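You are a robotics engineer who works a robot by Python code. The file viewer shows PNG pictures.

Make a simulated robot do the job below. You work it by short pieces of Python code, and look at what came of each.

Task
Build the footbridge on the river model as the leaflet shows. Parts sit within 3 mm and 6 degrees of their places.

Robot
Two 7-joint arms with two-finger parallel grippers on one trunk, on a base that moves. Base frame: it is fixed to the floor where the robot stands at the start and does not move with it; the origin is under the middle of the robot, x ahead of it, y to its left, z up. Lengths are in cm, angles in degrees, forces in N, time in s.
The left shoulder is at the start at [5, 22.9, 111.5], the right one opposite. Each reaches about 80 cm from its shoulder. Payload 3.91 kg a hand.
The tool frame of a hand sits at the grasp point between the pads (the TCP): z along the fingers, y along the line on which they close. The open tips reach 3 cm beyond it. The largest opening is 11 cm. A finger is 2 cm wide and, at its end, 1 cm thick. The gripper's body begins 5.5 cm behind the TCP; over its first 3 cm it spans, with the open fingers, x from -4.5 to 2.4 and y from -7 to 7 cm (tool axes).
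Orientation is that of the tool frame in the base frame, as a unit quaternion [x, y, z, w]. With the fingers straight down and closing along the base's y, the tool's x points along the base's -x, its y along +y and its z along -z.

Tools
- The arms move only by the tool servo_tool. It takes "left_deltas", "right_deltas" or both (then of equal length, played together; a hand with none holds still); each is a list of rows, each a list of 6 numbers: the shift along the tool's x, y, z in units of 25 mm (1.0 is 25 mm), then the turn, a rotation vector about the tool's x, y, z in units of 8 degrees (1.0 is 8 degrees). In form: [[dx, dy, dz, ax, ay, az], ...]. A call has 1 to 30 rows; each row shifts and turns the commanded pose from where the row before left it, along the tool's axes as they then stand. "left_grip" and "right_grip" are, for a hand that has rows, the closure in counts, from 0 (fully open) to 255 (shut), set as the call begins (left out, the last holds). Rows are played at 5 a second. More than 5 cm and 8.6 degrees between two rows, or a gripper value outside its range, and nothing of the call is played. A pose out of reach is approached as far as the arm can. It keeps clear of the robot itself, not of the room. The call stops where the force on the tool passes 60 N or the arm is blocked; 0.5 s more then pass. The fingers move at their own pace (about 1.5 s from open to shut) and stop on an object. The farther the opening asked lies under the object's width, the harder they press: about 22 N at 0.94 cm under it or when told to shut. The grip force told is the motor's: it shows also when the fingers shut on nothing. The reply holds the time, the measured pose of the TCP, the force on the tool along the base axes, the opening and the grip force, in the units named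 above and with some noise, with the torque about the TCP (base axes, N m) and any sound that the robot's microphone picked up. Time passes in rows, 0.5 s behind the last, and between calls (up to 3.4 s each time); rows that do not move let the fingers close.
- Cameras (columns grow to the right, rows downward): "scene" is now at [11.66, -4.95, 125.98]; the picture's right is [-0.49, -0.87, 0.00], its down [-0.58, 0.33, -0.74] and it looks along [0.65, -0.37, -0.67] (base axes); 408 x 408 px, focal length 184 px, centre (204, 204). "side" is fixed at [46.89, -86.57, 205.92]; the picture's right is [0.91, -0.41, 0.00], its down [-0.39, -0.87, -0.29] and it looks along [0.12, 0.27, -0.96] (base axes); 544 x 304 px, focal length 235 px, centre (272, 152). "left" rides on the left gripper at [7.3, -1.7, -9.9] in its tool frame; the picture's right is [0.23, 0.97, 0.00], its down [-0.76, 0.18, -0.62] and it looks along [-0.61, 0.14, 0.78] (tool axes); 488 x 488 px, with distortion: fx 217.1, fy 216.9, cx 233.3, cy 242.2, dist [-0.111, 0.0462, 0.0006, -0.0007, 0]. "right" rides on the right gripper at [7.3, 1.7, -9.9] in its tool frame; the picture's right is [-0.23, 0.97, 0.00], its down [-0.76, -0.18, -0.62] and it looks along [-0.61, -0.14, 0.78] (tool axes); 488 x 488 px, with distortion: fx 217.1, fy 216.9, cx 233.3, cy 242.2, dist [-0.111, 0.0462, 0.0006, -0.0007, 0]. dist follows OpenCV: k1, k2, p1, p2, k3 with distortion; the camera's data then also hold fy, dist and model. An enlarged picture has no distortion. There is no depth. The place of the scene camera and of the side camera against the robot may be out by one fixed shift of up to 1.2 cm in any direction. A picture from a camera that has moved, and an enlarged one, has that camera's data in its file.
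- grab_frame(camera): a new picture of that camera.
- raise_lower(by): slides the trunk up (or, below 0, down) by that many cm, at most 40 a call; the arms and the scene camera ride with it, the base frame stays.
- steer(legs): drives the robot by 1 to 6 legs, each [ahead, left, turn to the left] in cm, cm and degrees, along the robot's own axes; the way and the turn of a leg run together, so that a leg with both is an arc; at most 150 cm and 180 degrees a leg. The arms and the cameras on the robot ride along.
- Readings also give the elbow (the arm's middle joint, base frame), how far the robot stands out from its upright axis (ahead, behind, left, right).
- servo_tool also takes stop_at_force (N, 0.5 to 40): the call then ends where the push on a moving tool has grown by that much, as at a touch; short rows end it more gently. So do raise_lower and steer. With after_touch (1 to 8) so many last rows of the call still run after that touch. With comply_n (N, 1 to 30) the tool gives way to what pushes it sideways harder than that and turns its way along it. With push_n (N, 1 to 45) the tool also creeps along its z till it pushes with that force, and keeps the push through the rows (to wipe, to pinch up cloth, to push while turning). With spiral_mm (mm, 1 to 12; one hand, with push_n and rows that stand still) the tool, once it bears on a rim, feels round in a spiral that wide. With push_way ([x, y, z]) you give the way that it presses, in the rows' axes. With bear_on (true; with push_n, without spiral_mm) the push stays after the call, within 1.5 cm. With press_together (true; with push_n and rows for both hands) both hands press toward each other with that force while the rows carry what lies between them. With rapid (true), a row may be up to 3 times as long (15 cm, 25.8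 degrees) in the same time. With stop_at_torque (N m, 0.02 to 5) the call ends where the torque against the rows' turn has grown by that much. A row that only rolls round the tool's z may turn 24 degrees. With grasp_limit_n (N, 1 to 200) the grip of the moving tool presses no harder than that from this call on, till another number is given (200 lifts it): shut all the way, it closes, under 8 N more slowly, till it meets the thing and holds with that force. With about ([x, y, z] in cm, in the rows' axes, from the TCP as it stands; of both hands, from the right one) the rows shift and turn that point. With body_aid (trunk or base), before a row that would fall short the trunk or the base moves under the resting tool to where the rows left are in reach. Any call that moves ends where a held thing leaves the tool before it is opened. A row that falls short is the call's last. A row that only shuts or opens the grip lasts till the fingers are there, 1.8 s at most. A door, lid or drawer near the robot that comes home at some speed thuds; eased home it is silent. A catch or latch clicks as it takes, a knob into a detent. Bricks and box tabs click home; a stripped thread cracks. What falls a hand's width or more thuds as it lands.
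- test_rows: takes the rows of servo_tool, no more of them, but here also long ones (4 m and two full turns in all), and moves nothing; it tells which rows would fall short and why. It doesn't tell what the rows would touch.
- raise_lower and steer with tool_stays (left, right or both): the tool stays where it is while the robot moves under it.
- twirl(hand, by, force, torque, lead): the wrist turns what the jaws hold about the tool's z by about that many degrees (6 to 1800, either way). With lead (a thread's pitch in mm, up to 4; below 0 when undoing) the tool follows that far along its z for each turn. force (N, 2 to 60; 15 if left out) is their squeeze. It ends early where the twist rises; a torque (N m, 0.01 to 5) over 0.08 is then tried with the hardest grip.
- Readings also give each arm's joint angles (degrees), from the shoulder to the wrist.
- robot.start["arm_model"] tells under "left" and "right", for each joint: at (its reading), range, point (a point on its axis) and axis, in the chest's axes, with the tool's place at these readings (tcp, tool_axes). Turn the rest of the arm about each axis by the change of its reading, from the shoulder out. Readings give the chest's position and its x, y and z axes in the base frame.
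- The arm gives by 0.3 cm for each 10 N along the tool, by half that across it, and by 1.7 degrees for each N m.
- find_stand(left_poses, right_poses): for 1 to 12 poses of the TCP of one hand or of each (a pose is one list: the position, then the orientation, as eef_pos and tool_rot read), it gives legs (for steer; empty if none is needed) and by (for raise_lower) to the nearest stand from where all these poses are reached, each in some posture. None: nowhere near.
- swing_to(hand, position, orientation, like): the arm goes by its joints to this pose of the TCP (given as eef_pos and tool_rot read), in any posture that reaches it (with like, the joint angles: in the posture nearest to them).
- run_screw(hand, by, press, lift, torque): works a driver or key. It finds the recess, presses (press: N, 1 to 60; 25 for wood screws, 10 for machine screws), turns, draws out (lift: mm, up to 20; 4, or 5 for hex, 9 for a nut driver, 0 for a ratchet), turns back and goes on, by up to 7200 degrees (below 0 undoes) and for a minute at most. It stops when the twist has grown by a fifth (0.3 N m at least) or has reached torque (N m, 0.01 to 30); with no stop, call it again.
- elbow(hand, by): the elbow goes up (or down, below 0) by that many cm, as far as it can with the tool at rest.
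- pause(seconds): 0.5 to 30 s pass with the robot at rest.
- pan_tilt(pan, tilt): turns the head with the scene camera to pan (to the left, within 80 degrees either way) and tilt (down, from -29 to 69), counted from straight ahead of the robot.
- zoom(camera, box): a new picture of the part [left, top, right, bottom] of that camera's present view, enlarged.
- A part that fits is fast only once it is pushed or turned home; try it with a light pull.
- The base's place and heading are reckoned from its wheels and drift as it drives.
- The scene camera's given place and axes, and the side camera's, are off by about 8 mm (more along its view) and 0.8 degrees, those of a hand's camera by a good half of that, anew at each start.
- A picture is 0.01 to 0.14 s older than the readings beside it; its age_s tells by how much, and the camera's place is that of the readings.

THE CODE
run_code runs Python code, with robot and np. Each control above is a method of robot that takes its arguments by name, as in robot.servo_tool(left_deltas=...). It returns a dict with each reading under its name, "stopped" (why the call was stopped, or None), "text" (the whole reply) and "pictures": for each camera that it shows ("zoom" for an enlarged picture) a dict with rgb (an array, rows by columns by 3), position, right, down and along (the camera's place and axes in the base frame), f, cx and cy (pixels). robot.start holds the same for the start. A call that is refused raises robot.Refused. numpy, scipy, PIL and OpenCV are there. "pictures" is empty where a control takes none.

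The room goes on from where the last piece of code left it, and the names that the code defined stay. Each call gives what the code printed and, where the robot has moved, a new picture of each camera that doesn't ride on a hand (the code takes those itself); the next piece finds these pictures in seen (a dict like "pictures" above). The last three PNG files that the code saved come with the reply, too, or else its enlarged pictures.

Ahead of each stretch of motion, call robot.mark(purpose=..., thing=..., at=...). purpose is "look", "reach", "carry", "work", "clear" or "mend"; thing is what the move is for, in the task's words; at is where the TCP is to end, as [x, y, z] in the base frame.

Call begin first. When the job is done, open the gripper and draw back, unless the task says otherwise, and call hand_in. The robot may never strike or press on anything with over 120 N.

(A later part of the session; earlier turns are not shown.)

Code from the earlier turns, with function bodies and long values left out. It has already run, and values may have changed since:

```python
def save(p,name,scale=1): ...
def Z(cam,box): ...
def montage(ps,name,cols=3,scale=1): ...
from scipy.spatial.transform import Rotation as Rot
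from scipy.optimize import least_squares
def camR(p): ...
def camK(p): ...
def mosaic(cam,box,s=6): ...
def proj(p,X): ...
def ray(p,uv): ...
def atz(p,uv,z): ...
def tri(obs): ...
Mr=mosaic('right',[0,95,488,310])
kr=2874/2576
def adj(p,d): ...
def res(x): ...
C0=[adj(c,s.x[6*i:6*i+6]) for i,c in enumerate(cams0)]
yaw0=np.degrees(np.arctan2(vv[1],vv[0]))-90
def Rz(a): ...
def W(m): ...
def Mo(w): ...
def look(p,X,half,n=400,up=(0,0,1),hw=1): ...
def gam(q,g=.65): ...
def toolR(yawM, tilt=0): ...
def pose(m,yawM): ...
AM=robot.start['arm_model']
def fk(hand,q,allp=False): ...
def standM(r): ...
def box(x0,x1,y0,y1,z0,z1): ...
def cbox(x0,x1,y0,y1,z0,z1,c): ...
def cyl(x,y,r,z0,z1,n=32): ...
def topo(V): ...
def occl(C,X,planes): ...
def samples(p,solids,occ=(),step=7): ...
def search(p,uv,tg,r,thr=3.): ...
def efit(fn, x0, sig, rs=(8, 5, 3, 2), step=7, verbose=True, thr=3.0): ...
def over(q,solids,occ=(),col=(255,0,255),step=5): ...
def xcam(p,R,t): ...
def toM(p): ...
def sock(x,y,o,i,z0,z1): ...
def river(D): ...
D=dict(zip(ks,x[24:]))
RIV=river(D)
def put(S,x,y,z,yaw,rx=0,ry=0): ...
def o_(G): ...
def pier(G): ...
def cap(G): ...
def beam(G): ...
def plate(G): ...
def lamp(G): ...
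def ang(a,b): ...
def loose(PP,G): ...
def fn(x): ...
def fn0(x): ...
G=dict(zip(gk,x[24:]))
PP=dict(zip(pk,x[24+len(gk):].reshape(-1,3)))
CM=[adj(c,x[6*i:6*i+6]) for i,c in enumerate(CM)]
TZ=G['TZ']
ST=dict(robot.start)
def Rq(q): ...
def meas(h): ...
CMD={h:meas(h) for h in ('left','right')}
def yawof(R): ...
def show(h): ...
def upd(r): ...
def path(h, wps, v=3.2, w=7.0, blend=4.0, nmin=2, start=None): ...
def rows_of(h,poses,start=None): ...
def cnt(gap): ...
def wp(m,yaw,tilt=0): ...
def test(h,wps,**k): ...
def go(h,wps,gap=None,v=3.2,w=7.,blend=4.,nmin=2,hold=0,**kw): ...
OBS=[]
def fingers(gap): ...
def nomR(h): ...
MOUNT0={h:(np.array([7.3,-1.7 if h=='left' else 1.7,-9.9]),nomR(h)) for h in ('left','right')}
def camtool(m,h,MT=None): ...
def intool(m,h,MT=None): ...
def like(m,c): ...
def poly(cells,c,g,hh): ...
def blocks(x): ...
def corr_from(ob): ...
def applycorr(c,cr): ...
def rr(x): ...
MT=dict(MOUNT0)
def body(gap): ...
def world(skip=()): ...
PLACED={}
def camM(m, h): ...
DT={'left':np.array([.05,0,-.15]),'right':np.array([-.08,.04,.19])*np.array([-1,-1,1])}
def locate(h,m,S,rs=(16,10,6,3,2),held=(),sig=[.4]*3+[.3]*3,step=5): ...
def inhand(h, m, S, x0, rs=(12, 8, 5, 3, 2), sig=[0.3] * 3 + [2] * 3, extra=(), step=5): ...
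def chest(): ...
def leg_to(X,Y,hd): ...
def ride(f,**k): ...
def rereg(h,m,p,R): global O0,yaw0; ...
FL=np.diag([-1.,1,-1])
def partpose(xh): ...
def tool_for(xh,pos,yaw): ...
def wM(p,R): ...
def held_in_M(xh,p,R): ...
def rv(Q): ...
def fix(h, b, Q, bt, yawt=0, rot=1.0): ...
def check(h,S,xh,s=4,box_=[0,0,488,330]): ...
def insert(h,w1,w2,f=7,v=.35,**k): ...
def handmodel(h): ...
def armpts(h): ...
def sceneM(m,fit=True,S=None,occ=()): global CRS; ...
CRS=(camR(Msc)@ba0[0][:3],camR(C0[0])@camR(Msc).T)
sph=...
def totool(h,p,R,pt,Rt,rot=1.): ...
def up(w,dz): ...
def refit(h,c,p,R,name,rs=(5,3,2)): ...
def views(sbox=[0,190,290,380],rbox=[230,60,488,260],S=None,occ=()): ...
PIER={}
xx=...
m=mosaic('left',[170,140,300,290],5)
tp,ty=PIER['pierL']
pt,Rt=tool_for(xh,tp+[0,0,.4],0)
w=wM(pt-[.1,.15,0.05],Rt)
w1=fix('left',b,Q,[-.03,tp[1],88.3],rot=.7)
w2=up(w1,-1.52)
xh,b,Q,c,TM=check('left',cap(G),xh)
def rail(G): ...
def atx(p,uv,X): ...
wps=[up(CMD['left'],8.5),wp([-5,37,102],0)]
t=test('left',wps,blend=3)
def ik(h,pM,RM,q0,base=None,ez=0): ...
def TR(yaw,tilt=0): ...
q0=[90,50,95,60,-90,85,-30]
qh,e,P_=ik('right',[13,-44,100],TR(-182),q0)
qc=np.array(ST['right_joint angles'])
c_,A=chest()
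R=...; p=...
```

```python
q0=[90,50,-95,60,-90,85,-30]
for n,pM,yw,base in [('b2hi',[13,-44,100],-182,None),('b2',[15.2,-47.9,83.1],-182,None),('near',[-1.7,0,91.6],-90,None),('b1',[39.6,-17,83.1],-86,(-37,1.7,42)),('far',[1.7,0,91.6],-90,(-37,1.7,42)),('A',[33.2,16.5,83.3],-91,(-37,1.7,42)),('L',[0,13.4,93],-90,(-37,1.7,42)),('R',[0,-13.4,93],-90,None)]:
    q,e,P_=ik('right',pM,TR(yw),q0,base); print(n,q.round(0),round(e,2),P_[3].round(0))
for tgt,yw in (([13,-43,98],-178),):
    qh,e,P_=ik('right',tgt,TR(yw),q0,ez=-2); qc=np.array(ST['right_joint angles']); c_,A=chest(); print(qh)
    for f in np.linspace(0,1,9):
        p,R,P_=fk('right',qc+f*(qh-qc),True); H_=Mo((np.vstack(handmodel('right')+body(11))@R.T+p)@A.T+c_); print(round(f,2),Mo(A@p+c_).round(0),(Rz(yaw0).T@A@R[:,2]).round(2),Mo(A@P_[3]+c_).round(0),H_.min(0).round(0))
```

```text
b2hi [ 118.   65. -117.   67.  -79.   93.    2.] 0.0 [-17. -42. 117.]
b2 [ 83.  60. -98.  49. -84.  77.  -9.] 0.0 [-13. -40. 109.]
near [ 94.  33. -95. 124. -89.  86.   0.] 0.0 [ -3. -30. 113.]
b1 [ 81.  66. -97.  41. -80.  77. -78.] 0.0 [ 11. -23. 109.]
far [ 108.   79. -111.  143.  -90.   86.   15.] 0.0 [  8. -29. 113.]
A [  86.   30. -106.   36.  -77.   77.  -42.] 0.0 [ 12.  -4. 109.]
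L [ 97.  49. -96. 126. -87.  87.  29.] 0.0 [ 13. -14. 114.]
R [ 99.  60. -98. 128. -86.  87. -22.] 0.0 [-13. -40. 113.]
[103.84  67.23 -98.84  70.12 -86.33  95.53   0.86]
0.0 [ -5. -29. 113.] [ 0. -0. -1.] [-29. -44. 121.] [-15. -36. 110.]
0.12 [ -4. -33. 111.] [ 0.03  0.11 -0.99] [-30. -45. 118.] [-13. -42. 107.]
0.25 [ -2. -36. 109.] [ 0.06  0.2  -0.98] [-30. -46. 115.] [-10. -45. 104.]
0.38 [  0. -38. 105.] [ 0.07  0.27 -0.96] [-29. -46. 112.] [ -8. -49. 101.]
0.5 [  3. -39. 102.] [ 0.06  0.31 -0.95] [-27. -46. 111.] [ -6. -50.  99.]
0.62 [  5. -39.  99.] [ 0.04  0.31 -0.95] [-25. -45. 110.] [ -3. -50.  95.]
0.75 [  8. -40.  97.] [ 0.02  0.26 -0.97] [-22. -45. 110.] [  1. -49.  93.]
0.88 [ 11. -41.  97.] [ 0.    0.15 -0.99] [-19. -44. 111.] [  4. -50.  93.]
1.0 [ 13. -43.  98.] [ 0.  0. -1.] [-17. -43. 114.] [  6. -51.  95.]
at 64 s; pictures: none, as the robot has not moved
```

```python
ob=OBS[6]; Rt=camtool(toM(ob['rep']),'right')[1]; A_=camR(ob['cam'])@Rt
print(rv(A_@MOUNT0['right'][1].T))
def rr(t):
    q=dict(Mr); q.update(position=t,right=A_[0],down=A_[1],along=A_[2])
    return (proj(q,[[.97,-5.6,3],[-.97,-5.6,3],[.97,5.6,3],[-.97,5.6,3]])-kr*np.array([[882,648],[934,750],[1673,483],[1670,608]])).ravel()
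so=least_squares(rr,[7.3,1.7,-9.9]); print(so.x,so.fun)
pw=camtool(toM(ob['rep']),'right')[0]+Rt@DT['right']; print('via frame',Rt.T@(ob['cam']['position']-pw))
MT['right']=(so.x,A_)
qh,e,P_=ik('right',[12.5,-42,98],TR(-175),q0,ez=-2); w=wp([12.5,-42,98],-175)
x,y,a=PP['beam2']
robot.mark(purpose='reach',thing='first beam',at=list(W([x,y,TZ+3.4])))
r=robot.swing_to(hand='right',position=[float(v) for v in w[0]],orientation=[float(v) for v in Rot.from_matrix(w[1]).as_quat()],like=[float(v) for v in qh]); upd(r); CMD['right']=w; show('right')
m=mosaic('right',[0,0,488,330],3); c,p,R=locate('right',m,world())
montage([over(c,world())],'a.png',1,.8)
```

```text
[-0.   -0.15  0.11]
[  7.8    1.23 -10.56] [ 0.03 -1.37  0.24  0.85  0.08 -0.9  -0.33  1.54]
via frame [  7.7    1.36 -10.61]
t=68.2 right M=[ 12.5  -42.03  98.08] yaw=-175.12 err=[ 0.   -0.03  0.08] [ 0.    0.   -0.12] F=[-0.66  0.25  0.9 ] T=[0.   0.01 0.  ] gap=11.01 gf=0.2 q=[102.0, 68.2, -95.7, 73.3, -87.3, 96.5, 0.2] elbow=[-17. -42. 114.] chest=111.09 stop=None
 fit [(1369, 1487, 0.19)]
 adj [ 0.01  0.21  0.1  -0.05  0.    0.01] tool M [ 12.55 -42.    98.01] true-cmd [ 0.05 -0.    0.01] [ 0.06  0.   -0.04]
at 68 s; pictures: scene, side, a.png
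```

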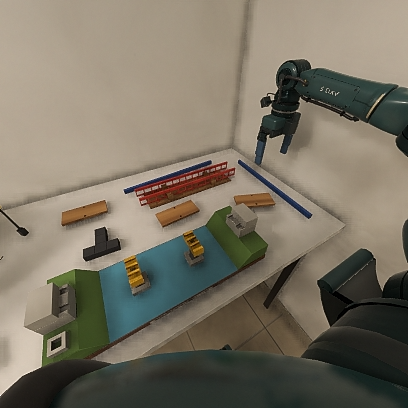

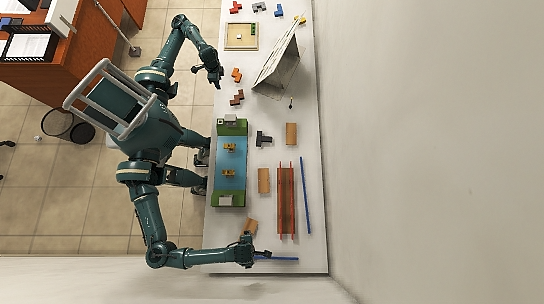

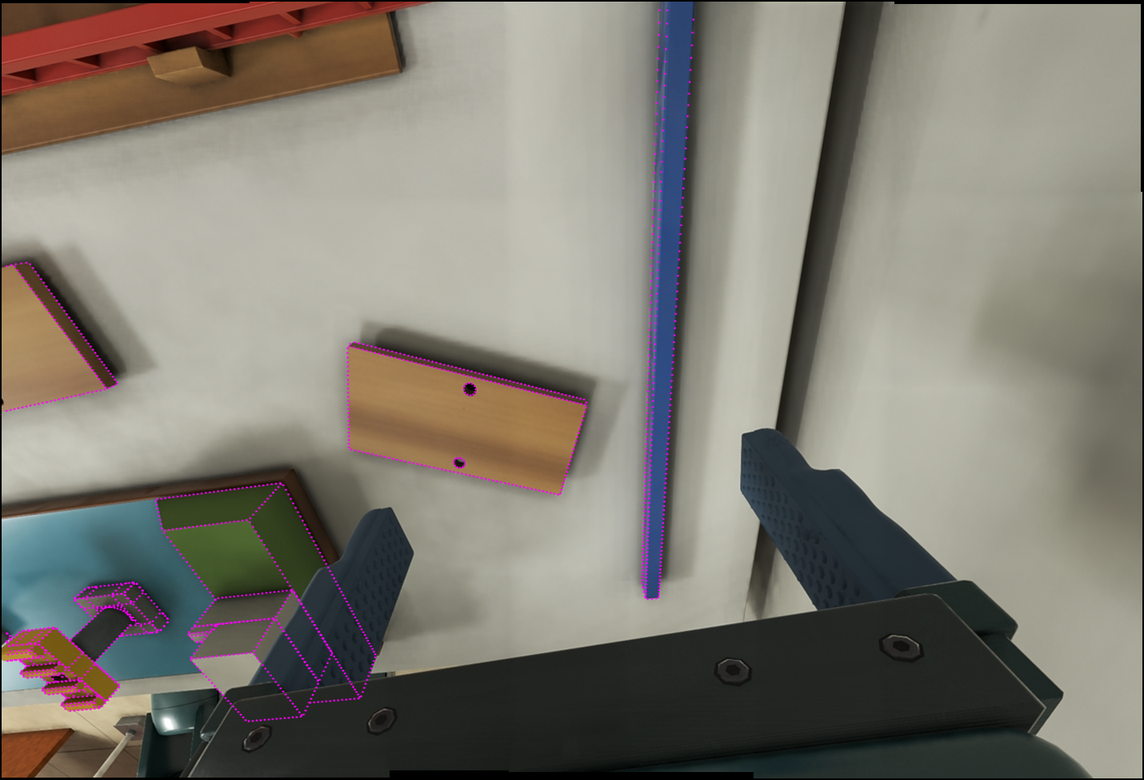

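```python
x,y,a=PP['beam2']
wps=[wp([x-.3,y+.5,90],a-270),wp([x,y,TZ+5.6],a-270)]
t=test('right',wps,v=2)
if 'every row' in t:
    r=go('right',wps,v=2,gap=3.4,blend=2)
    m=mosaic('right',[0,0,488,330],3); c,p,R=locate('right',m,world())
    print('beam in tool',R.T@(np.array([x,y,TZ])-p))
    w=totool('right',p,R,[x,y,TZ+3.4],TR(a-270))
    r=go('right',[w],v=1.2)
    m=mosaic('right',[0,0,488,330],3); c,p,R=locate('right',m,world())
    print('beam in tool',R.T@(np.array([x,y,TZ])-p),rv(R@TR(a-270).T))
    montage([over(c,world())],'a.png',1,.7)
```

```text
10 rows: every row is in reach
t=70.4 right M=[ 15.3  -47.92  85.39] yaw=177.98 err=[ 0.15 -0.04 -0.03] [0.2  0.16 0.14] F=[ 0.42  0.52 -0.3 ] T=[-0.01 -0.   -0.02] gap=3.36 gf=0.0 q=[85.4, 60.5, -96.9, 50.4, -84.6, 80.4, -8.2] elbow=[-13. -40. 110.] chest=111.09 stop=None
 fit [(418, 439, 0.19)]
 adj [-0.04  0.06  0.1   0.11  0.05  0.02] tool M [ 15.23 -47.85  85.33] true-cmd [ 0.08  0.03 -0.1 ] [0.28 0.17 0.07]
beam in tool [-0.06  0.06  5.5 ]
t=71.5 right M=[ 15.07 -47.85  83.21] yaw=177.98 err=[-0.    0.06 -0.11] [ 0.23 -0.19  0.21] F=[-1.22 -0.22  0.3 ] T=[0.02 0.01 0.04] gap=3.36 gf=0.0 q=[82.7, 60.3, -96.9, 50.2, -84.2, 77.2, -8.3] elbow=[-14. -41. 109.] chest=111.09 stop=None
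 fit [(364, 371, 0.1)]
 adj [ 0.25  0.09 -0.28  0.26  1.14  0.13] tool M [ 15.2  -47.87  83.08] true-cmd [ 0.12  0.04 -0.24] [0.54 0.96 0.26]
beam in tool [0.   0.03 3.25] [0.26 0.79 0.19]
at 72 s; pictures: scene, side, a.png
```

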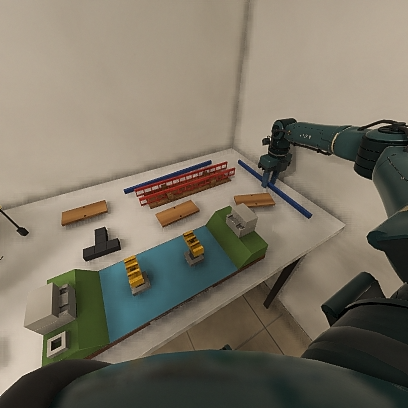

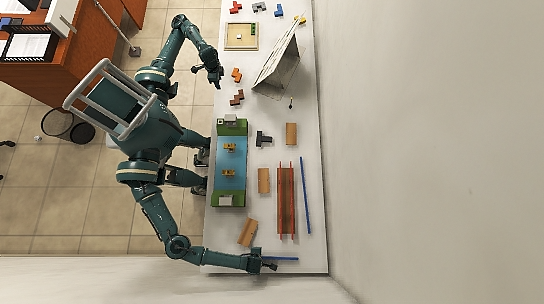

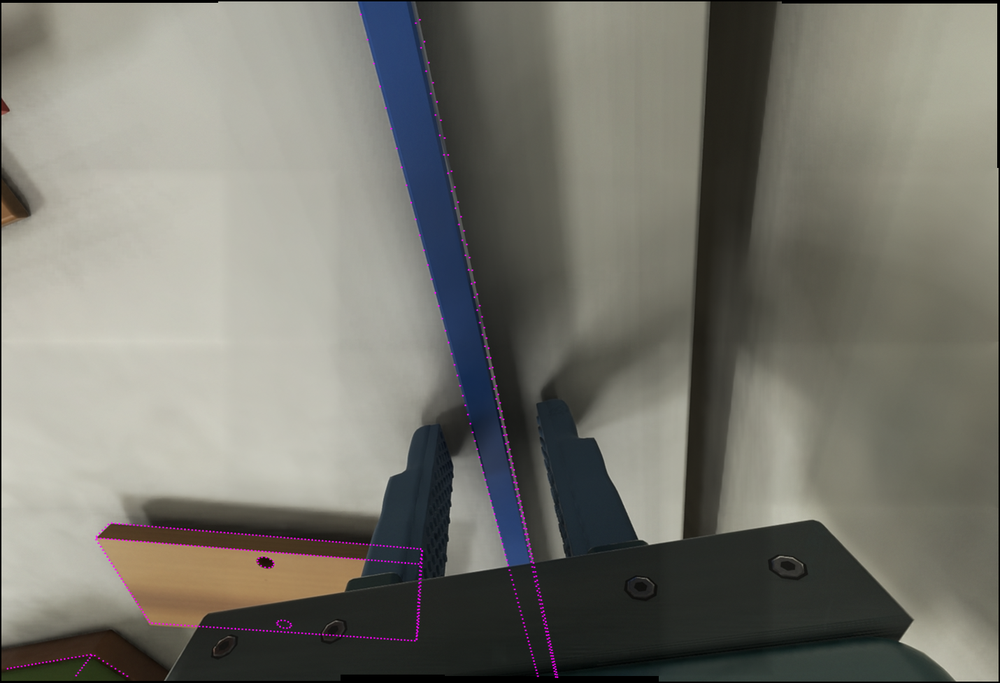

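```python
def efit(fn,x0,sig,rs=(8,5,3,2),step=7,verbose=True,thr=3.):
    x=np.array(x0,float); x0=x.copy(); sig=np.broadcast_to(np.array(sig,float),x.shape)
    for r in rs:
        obs=[]
        for p,so,oc in fn(x):
            a,b,t,uv,tg=samples(p,so,oc,step)
            if len(a)==0: obs.append(None); continue
            m,nm,ok=search(p,uv,tg,r,thr); obs.append((a[ok],b[ok],t[ok],m[ok],nm[ok],len(ok)))
        def rr(x,split=False):
            out=[]
            for (p,so,oc),o in zip(fn(x),obs):
                if o is None: out.append(np.zeros(0)); continue
                a,b,t,m,nm,_=o; V=np.vstack(so); out.append(((proj(p,V[a]*(1-t)+V[b]*t)-m)*nm).sum(1))
            return out if split else np.concatenate(out+[np.tile((x-x0)/sig/10,100)])
        so_=least_squares(rr,x,loss='cauchy' if r<6 else 'soft_l1',f_scale=max(.6,r/4),x_scale='jac',max_nfev=25); x=so_.x
    efit.H=so_.jac.T@so_.jac
    if verbose: print(' fit',[(len(o),ob[5] if ob else 0,round(float(np.median(np.abs(o))),2) if len(o) else None) for o,ob in zip(rr(x,True),obs)])
    return x
r=go('right',[],gap=0,hold=1,grasp_limit_n=25)
m=mosaic('right',[120,0,330,300],4)
xh,T=inhand('right',m,beam(G),[0,0,-3.3,90,0,0],sig=[.05,.3,.1,1,.3,.3]); print(xh)
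assert .7<ST['right_finger_gap']<1.1
del PP['beam2']
pt,Rt=tool_for(xh,[-1.704,0,D['za']+.6],0); w=wM(pt-[.05,.03,-.05],Rt)
wps=[wp([15,-46,96.5],-180),up(w,2.5),w]
t=test('right',wps,blend=3,v=2.8,w=6)
if 'every row' in t:
    robot.mark(purpose='carry',thing='first beam',at=list(W([-1.7,0,91.6])))
    r=go('right',wps,blend=3,v=2.8,w=6)
    m=mosaic('right',[0,0,488,330],4); xh,T=inhand('right',m,beam(G),xh,sig=[.05,.3,.1,1,.3,.3]); c,p,R=locate('right',m,world(),held=T)
    b,Q=held_in_M(xh,p,R); print(xh,b,rv(Q)); TM=[V@R.T+p for V in T]; HM=[V@R.T+p for V in handmodel('right')+body(1)]
    cs=sceneM(mosaic('scene',[0,170,290,380],6),occ=HM+TM)
    montage([over(cs,world()+TM,HM)],'a.png',1,.85); montage([over(c,world()+TM,HM[4:])],'b.png',1,.6)
```

```text
t=72.3 right M=[ 15.08 -47.82  83.22] yaw=177.87 err=[ 0.01  0.09 -0.1 ] [-0.17  0.08  0.09] F=[-0.07 -0.8  -0.2 ] T=[ 0.02 -0.02  0.04] gap=0.89 gf=22.3 q=[82.8, 60.2, -97.1, 50.3, -84.7, 77.3, -8.0] elbow=[-13. -40. 108.] chest=111.09 stop=None
 fit [(104, 104, 0.06)]
[ 0.    0.02 -3.24 89.91 -0.13  0.04]
26 rows: every row is in reach
t=77.9 right M=[-1.71  0.17 94.84] yaw=-90.28 err=[ 0.07  0.2  -0.03] [-0.25  0.32 -0.37] F=[ 0.69  0.42 -1.  ] T=[ 0.03 -0.01 -0.02] gap=0.89 gf=21.5 q=[98.3, 32.9, -92.5, 123.2, -83.0, 88.1, 0.3] elbow=[ -4. -30. 115.] chest=110.93 stop=None
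 fit [(104, 104, 0.07)]
 fit [(1714, 1883, 0.42)]
 adj [ 0.08  0.2   0.15  0.04 -0.08  0.02] tool M [-1.77  0.21 94.73] true-cmd [ 0.01  0.24 -0.15] [-0.14  0.2  -0.3 ]
[ 0.    0.02 -3.22 89.97 -0.2   0.04] [-1.76  0.2  91.51] [-0.14  0.27 -0.23]
 fit [(3699, 4024, 0.32)]
 scene adj [ 0.    0.01  0.   -0.01  0.01 -0.  ]
at 78 s; pictures: scene, side, a.png, b.png
```

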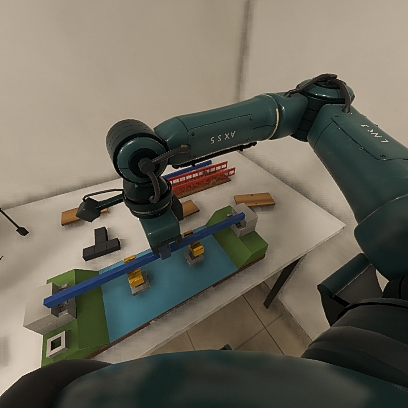

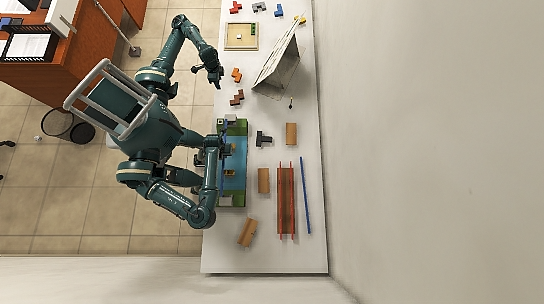

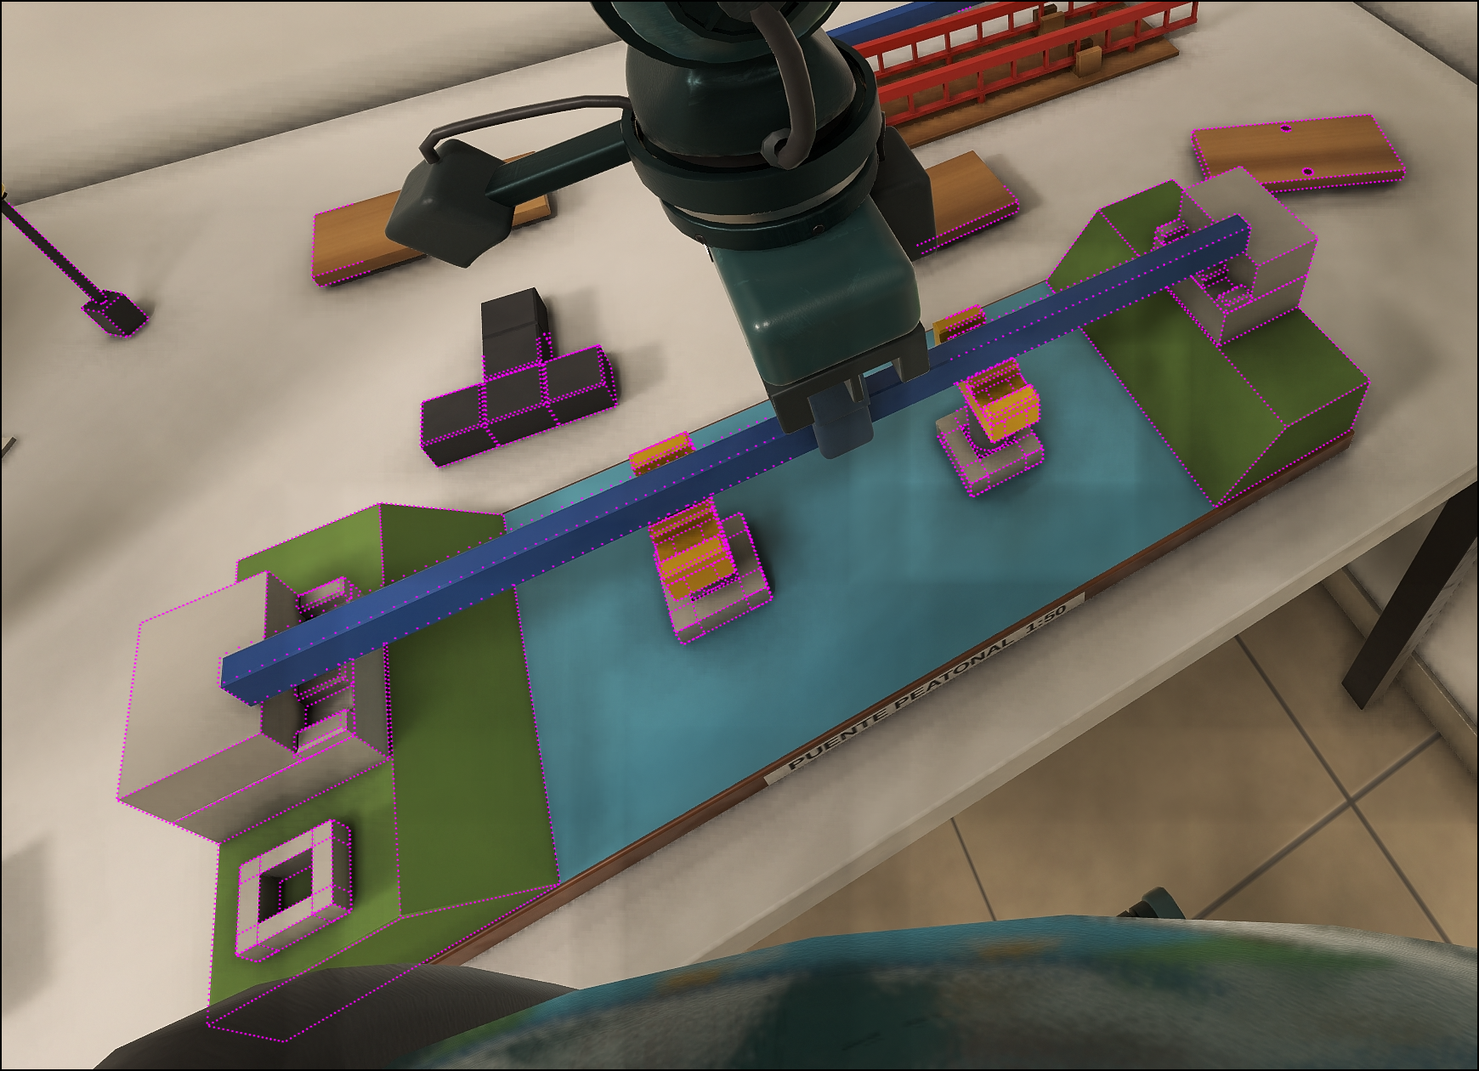

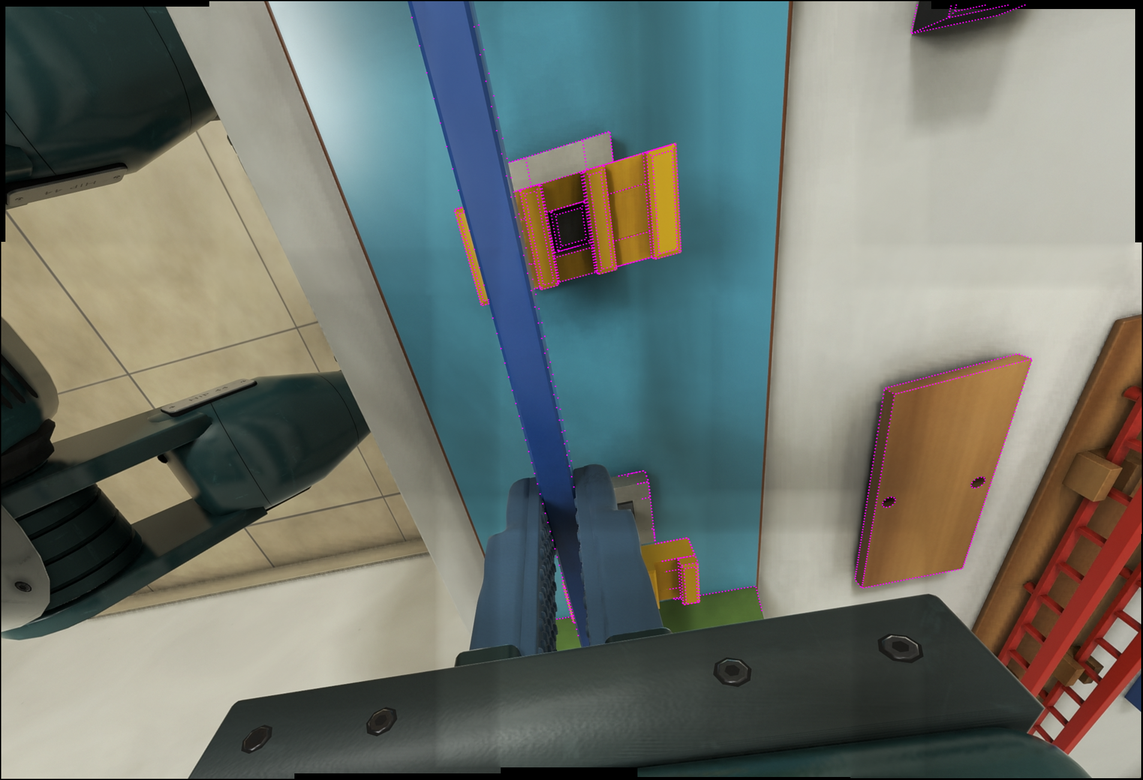

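```python
def armocc(h):
    A=armpts(h); return [np.r_[sph*4.6+A[5],sph*5.5+A[3]],np.r_[sph*5.5+A[3],sph*6.5+A[1]]]
def sideM(box_=[205,110,295,215]): return like(mosaic('side',box_,6),CM[1])
def partfit(S,x0,views_,sig=[.3]*3+[1]*3,rs=(5,3,2,2)):
    return efit(lambda x:[(cc,put(S,*x),oc) for cc,oc in views_],x0,sig,rs=rs,step=3)
def bQ(x): return np.array(x[:3]),Rot.from_rotvec(np.radians([x[4],x[5],0])).as_matrix()@Rz(x[3])
def xof(b,Q): v=rv(Q); return np.r_[b,v[2],v[0],v[1]]
ci=sideM(); OC=HM+armocc('right')+RIV
xb_=partfit(beam(G),xof(b,Q),[(cs,OC),(ci,OC),(c,HM[4:])]); print(xb_)
TM=put(beam(G),*xb_)
montage([over(gam(look(cc,[-1.7,yy,91.5],2.5,380)),world()+TM,step=3) for cc in (cs,ci) for yy in (20,-20)],'a.png',4)
```

```text
fit [(330, 338, 0.18), (200, 200, 0.18), (107, 107, 0.21)]
[-1.76  0.21 91.4  -0.23 -0.26 -0.17]
at 78 s; pictures: a.png
```

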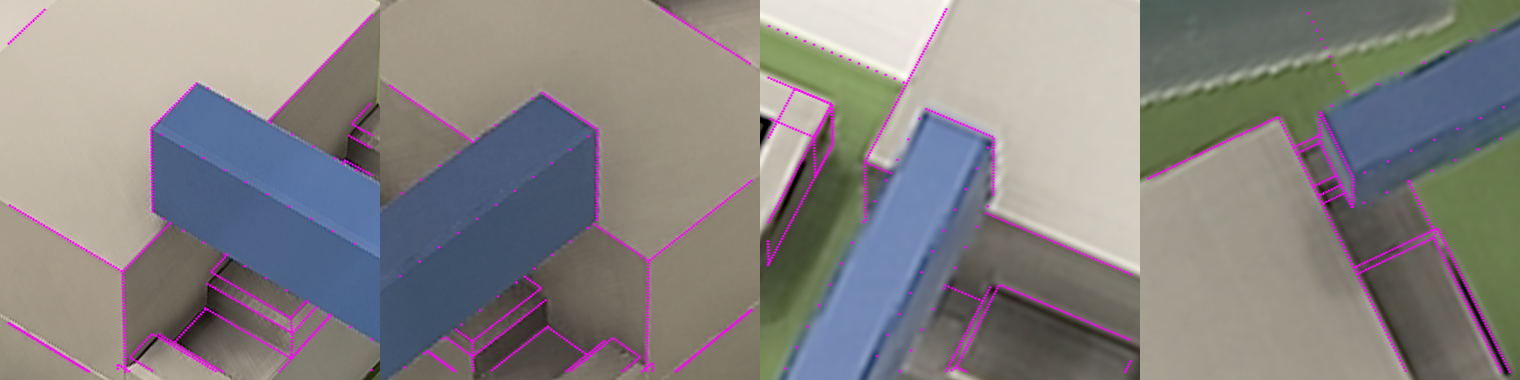

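```python
def measure(h,S,x0,side=True,sbox=[0,190,290,380],hs=4,sig=[.3]*3+[1]*3,rs=(8,5,3,2)):
    global c,cs,ci,HM,TM,p,R
    m=mosaic(h,[0,0,488,330],hs); c0=camM(m,h); p,R=camtool(c0,h,MT); T=[(V-p)@R for V in put(S,*x0)]
    c,p,R=locate(h,m,world(),held=T,sig=[.3]*3+[.05]*3); HM=[V@R.T+p for V in handmodel(h)+body(ST[h+'_finger_gap'])]; AO=HM+armocc(h)
    cs=sceneM(mosaic('scene',sbox,6),occ=AO+put(S,*x0)); W_=RIV+sum(PLACED.values(),[])
    vs=[(cs,AO+W_),(c,HM[4:]+W_)]
    if side: ci=sideM(); vs.append((ci,AO+W_))
    x=partfit(S,x0,vs,sig,rs); TM=put(S,*x); print(' PART',x); return x
b,Q=bQ(xb_)
r=go('right',[fix('right',b,Q,[-1.704,-.01,91.25])],v=.5)
xb_=measure('right',beam(G),[-1.704,0,91.25,0,0,0])
if abs(xb_[1])<.06:
    b,Q=bQ(xb_); w1=fix('right',b,Q,[-1.704,0,91.1],rot=.6); r=insert('right',w1,up(w1,-1.75),f=5,v=.45)
    xb_=measure('right',beam(G),[-1.704,0,89.35,0,0,0])
montage([over(gam(look(cc,[-1.7,yy,xb_[2]],2.5,380)),world()+TM,step=3) for cc in (cs,ci) for yy in (20,-20)],'a.png',4)
```

```text
t=78.9 right M=[-1.62 -0.22 94.69] yaw=-89.61 err=[ 0.09  0.04 -0.03] [-0.42  0.09  0.06] F=[ 0.03 -0.54 -0.2 ] T=[ 0.01  0.05 -0.02] gap=0.89 gf=22.2 q=[98.1, 33.5, -92.6, 123.2, -83.2, 88.0, -0.7] elbow=[ -4. -30. 115.] chest=110.93 stop=None
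 fit [(1707, 1883, 0.42)]
 adj [ 0.13  0.07  0.05 -0.08 -0.03  0.  ] tool M [-1.63 -0.06 94.59] true-cmd [ 0.08  0.2  -0.13] [-0.38  0.02 -0.02]
 fit [(3653, 4002, 0.31)]
 scene adj [-0.   -0.    0.01 -0.   -0.   -0.  ]
 fit [(329, 337, 0.18), (98, 98, 0.21), (212, 212, 0.21)]
 PART [-1.62 -0.06 91.25  0.29 -0.27 -0.21]
at 79 s; pictures: scene, side, a.png
```

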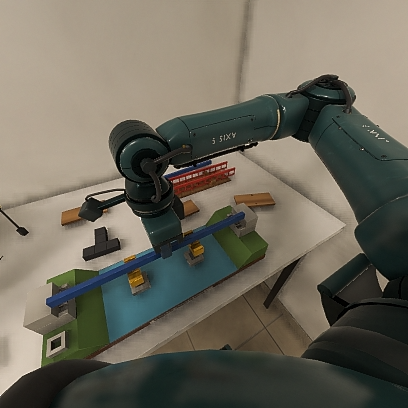

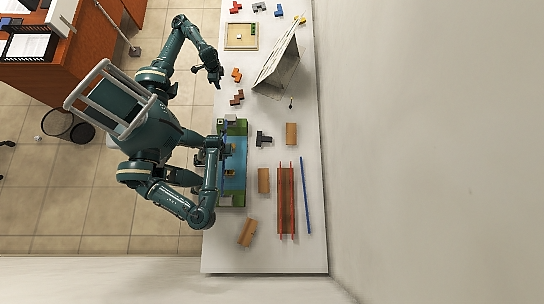

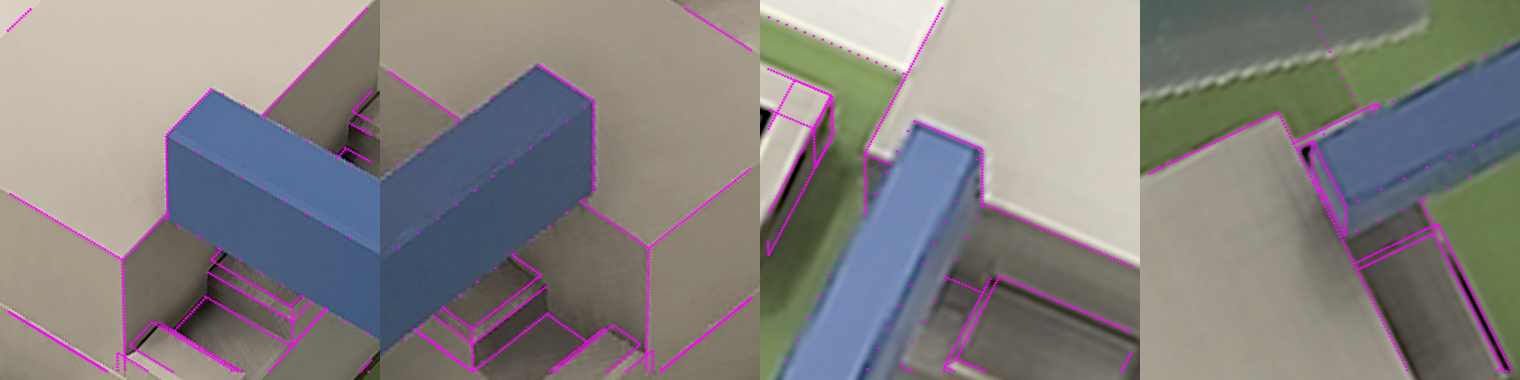

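```python
def fixg(h,x,bt,g=.6,gr=.6,yawt=0):
    b,Q=bQ(x); bt=np.array(bt,float); t=b+g*(bt-b); t[2]=bt[2]; return fix(h,b,Q,t,yawt,rot=gr)
w1=fixg('right',xb_,[-1.704,0,91.15],.7,.6); r=insert('right',w1,up(w1,-1.8),f=5,v=.45)
xb_=measure('right',beam(G),[-1.704,0,89.35,0,0,0])
montage([over(gam(look(cc,[-1.7,yy,xb_[2]],2.5,380)),world()+TM,step=3) for cc in (cs,ci) for yy in (20,-20)],'a.png',4)
```

```text
t=80.8 right M=[-1.68 -0.22 92.63] yaw=-89.61 err=[ 0.08  0.01 -0.19] [-0.03 -0.25  0.24] F=[-0.32 -0.26  0.5 ] T=[-0.02 -0.02  0.02] gap=0.89 gf=22.3 q=[96.4, 33.6, -95.1, 123.9, -86.5, 85.5, -0.2] elbow=[ -4. -30. 114.] chest=111.16 stop=None
 fit [(1702, 1890, 0.38)]
 adj [ 0.12  0.16  0.11 -0.06 -0.01  0.03] tool M [-1.73 -0.04 92.64] true-cmd [ 0.03  0.19 -0.19] [-0.2  -0.35  0.15]
 fit [(3458, 3770, 0.3)]
 scene adj [ 0.   -0.01  0.    0.    0.01  0.  ]
 fit [(327, 335, 0.15), (99, 99, 0.16), (206, 208, 0.23)]
 PART [-1.71 -0.02 89.31  0.3   0.14 -0.46]
at 81 s; pictures: scene, side, a.png
```

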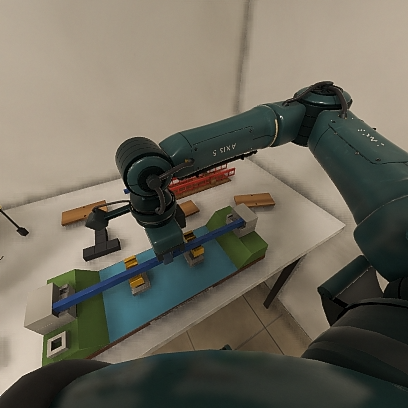

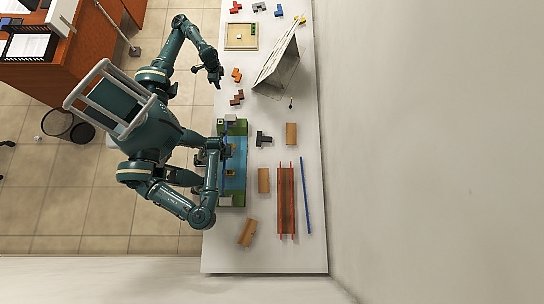

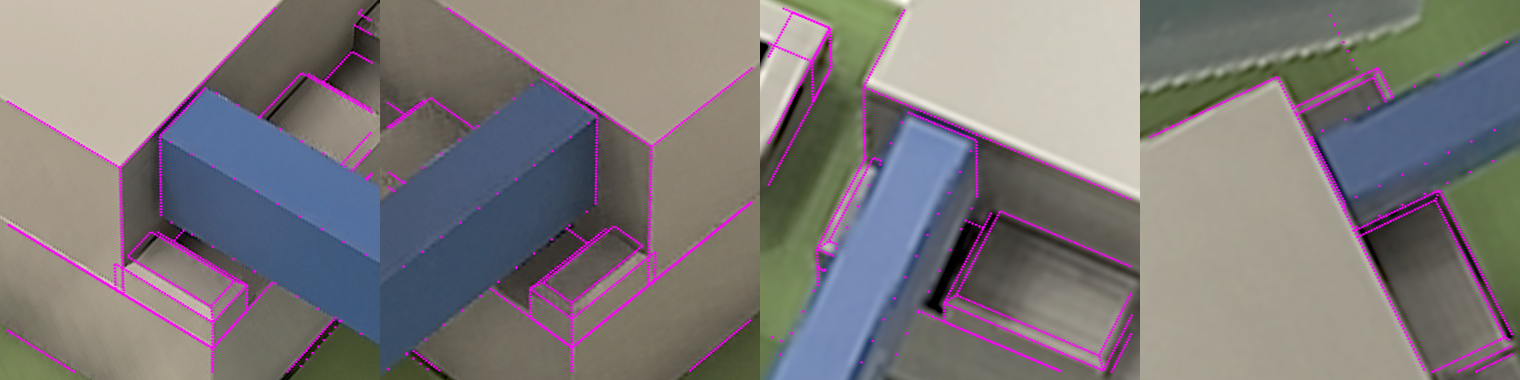

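```python
w1=fixg('right',xb_,[-1.71,0,89.2],.7,.75); r=insert('right',w1,up(w1,-1.02),f=7,v=.3)
xb_=measure('right',beam(G),[-1.704,0,88.33,0,0,0])
montage([over(gam(look(cs,[-1.7,yy,xb_[2]],2.5,380)),world()+TM,step=8) for yy in (20,7,-7,-20)],'a.png',4)
```

```text
t=82.4 right M=[-1.66 -0.17 91.83] yaw=-90.18 err=[0.09 0.03 0.13] [-0.13 -0.06 -0.11] F=[1.17 0.09 5.7 ] T=[ 0.03 -0.01  0.04] gap=0.89 gf=22.1 q=[95.3, 33.5, -95.8, 123.4, -87.3, 85.1, -0.1] elbow=[ -4. -30. 113.] chest=111.17 stop=None
 fit [(1753, 1882, 0.43)]
 adj [-0.    0.15  0.02 -0.01 -0.03  0.05] tool M [-1.74 -0.05 91.78] true-cmd [0.01 0.15 0.08] [-0.23 -0.06 -0.05]
 fit [(3513, 3803, 0.31)]
 scene adj [ 0.   -0.   -0.   -0.    0.01  0.  ]
 fit [(302, 306, 0.14), (99, 99, 0.2), (173, 174, 0.3)]
 PART [-1.75 -0.05 88.45 -0.03  0.    0.1 ]
at 82 s; pictures: scene, side, a.png
```

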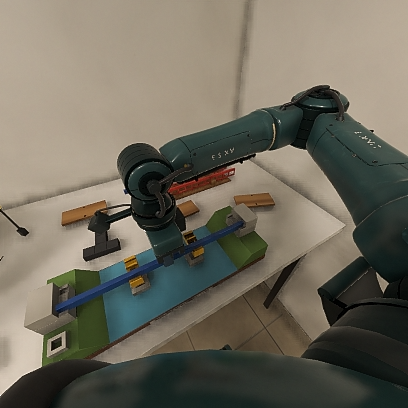

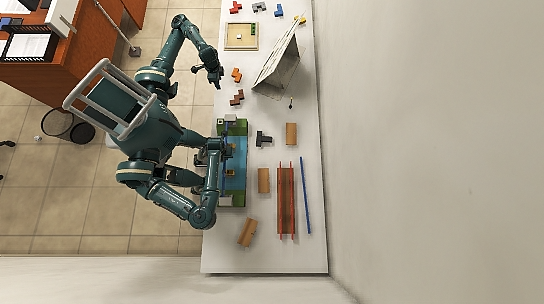

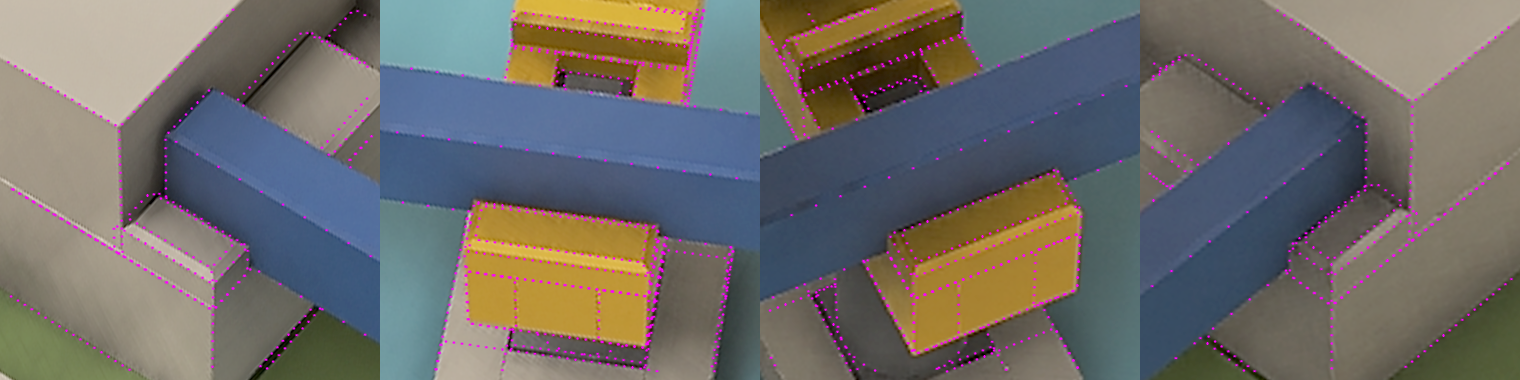

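```python
PLACED['beamN']=put(beam(G),-1.74,-.05,88.42,0)
robot.mark(purpose='clear',thing='first beam',at=list(W([-1.7,0,97])))
r=go('right',[],gap=3.2,hold=1)
x,y,a=PP['beam1']
robot.mark(purpose='reach',thing='second beam',at=list(W([x,y,TZ+3.4])))
r=go('right',[up(CMD['right'],6),wp([22,-10,95],-88)],blend=2.5)
lg=leg_to(-32.8,2.8,25); print(lg)
r=robot.steer(legs=[lg],tool_stays='right'); upd(r); show('right'); CMD['left']=meas('left'); CMD['right']=meas('right'); c1,A1=chest(); print(Mo(c1),ST['robot x, y, heading'],armpts('right')[1])
STAND=2
m=mosaic('right',[0,0,488,330],3)
ms=mosaic('scene',[60,130,408,380],4); c_=applycorr(toM(ms),CRS); xx=efit(lambda x:[(adj(c_,x),world(),[])],np.zeros(6),1.,rs=(25,18,12,8,5,3,2),step=5); print(xx); cs=adj(c_,xx)
montage([over(cs,world())],'a.png',1,.8)
```

```text
t=83.6 right M=[-1.66 -0.18 91.83] yaw=-90.18 err=[0.08 0.03 0.13] [-0.17  0.1  -0.11] F=[ 0.26 -0.32  0.6 ] T=[ 0.03 -0.02  0.02] gap=3.2 gf=0.1 q=[95.3, 33.5, -95.8, 123.4, -87.3, 85.1, -0.1] elbow=[ -4. -30. 113.] chest=111.16 stop=None
t=86.7 right M=[22.04 -9.8  94.9 ] yaw=-88.22 err=[ 0.04  0.2  -0.1 ] [-0.29  0.18 -0.21] F=[-0.1  -0.26 -0.5 ] T=[-0.03 -0.01 -0.04] gap=3.2 gf=0.0 q=[95.1, 28.2, -93.4, 67.9, -85.5, 90.9, -52.0] elbow=[ -3. -28. 113.] chest=111.16 stop=None
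[1.568142915023623, -5.8216609985502, 24.80491969939689]
t=90.9 right M=[22.15 -9.16 94.92] yaw=-86.88 err=[ 0.15  0.84 -0.08] [0.22 0.13 1.12] F=[ 0.41  0.07 -0.2 ] T=[ 0.01 -0.04  0.02] gap=3.2 gf=0.1 q=[98.7, 67.1, -95.3, 102.8, -85.9, 91.9, -31.6] elbow=[  6. -35. 113.] chest=110.97 stop=None
[-32.79   2.83 110.85] [9.95, -31.9, 1.3] [-18.28 -15.58 110.86]
 fit [(3374, 3543, 0.21)]
[ 0.09  0.08  0.01 -0.01  0.01 -0.67]
at 91 s; pictures: scene, side, a.png
```

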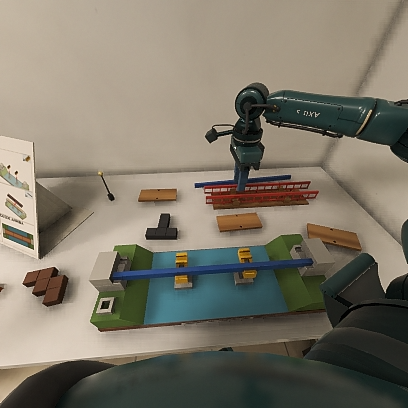

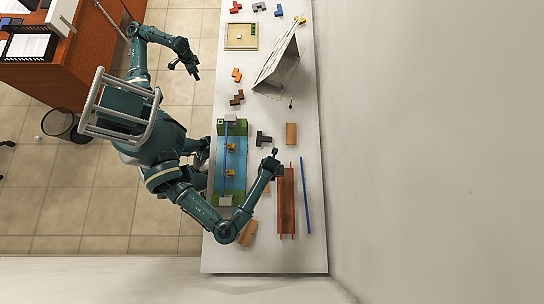

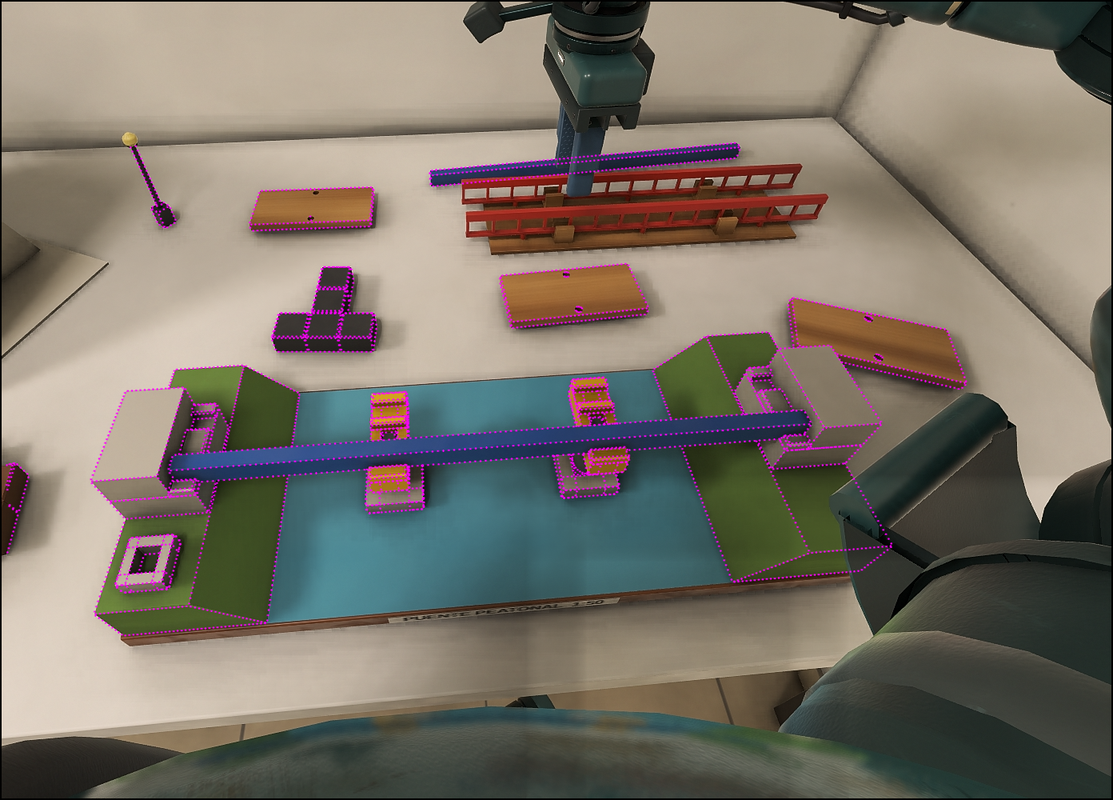

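```python
c,p,R=locate('right',m,world(),rs=(25,20,14,10,6,3,2),sig=[1]*3+[.05,.05,1]); rereg('right',m,p,R)
cs=sceneM(mosaic('scene',[80,150,380,340],6))
rk=['rl','rw','rt','rt0','rb0','rb1','rbw','rp','rpr','rq','rqy']; G.update(rl=19.62,rt=3.95,rt0=2.9,rb0=.78,rb1=1.2,rqy=19.4,rp=13.33)
VS=[CM[0],CM[1],cs,c,OBS[5]['cam']]; FB=[V@R.T+p for V in body(3.2)]
def fn(x):
    G_=dict(G); G_.update(zip(rk,x[12:])); S=put(rail(G_),*x[:6])+put(rail(G_),*x[6:12]); return [(cc,S,FB if i in(2,3) else []) for i,cc in enumerate(VS)]
x=np.r_[26.7,-19.95,80.5,-.1,0,0,32.3,-19.95,80.5,-.1,0,0,[G[k] for k in rk]]
x=efit(fn,x,np.r_[[.3,.3,.3,.3,.2,3]*2,[.001]*len(rk)],rs=(6,4),step=4)
x=efit(fn,x,np.r_[[.3,.3,.3,.3,.2,3]*2,[.2]*len(rk)],rs=(4,3,2,2),step=4)
G.update(zip(rk,x[12:])); RN,RF=x[:6],x[6:12]; print(RN,RF,{k:round(float(G[k]),3) for k in rk})
S=put(rail(G),*RN)+put(rail(G),*RF)
montage([over(gam(look(cc,X,h,450,hw=1.6)),S,step=6) for cc,X,h in ((c,[27,-5,82],4),(c,[27,-17,82],4),(cs,[27,-5,82],4),(cs,[27,-35,82],4))],'a.png',2)
x,y,a=PP['beam1']; test('right',[wp([x-1,y,92],a-90),wp([x,y,TZ+3.3],a-90)])
```

```text
fit [(1596, 1715, 0.34)]
 adj [ 0.05 -0.58  0.05 -0.06 -0.05 -0.61] tool M [22.12 -9.69 94.92] true-cmd [-0.04 -0.53 -0.  ] [-0.1   0.04 -0.77]
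frame -23.85765105638076 [ 38.96 -48.11   0.06]
 fit [(4884, 5166, 0.24)]
 scene adj [-0.03  0.2  -0.05  0.    0.   -0.05]
 fit [(1771, 1799, 0.44), (1177, 1177, 0.4), (1860, 1884, 0.43), (851, 876, 0.5), (1521, 1813, 0.43)]
 fit [(1755, 1822, 0.13), (1177, 1177, 0.25), (1904, 1958, 0.13), (838, 874, 0.24), (1492, 1856, 0.18)]
[ 26.8  -20.07  80.55  -0.01  -0.    -0.66] [ 32.41 -20.07  80.55   0.01   0.01  -0.48] {'rl': 19.634, 'rw': 0.3, 'rt': 3.918, 'rt0': 2.962, 'rb0': 0.738, 'rb1': 1.075, 'rbw': 0.301, 'rp': 13.368, 'rpr': 0.311, 'rq': 0.16, 'rqy': 19.461}
11 rows: every row is in reach
at 91 s; pictures: scene, side, a.png
```

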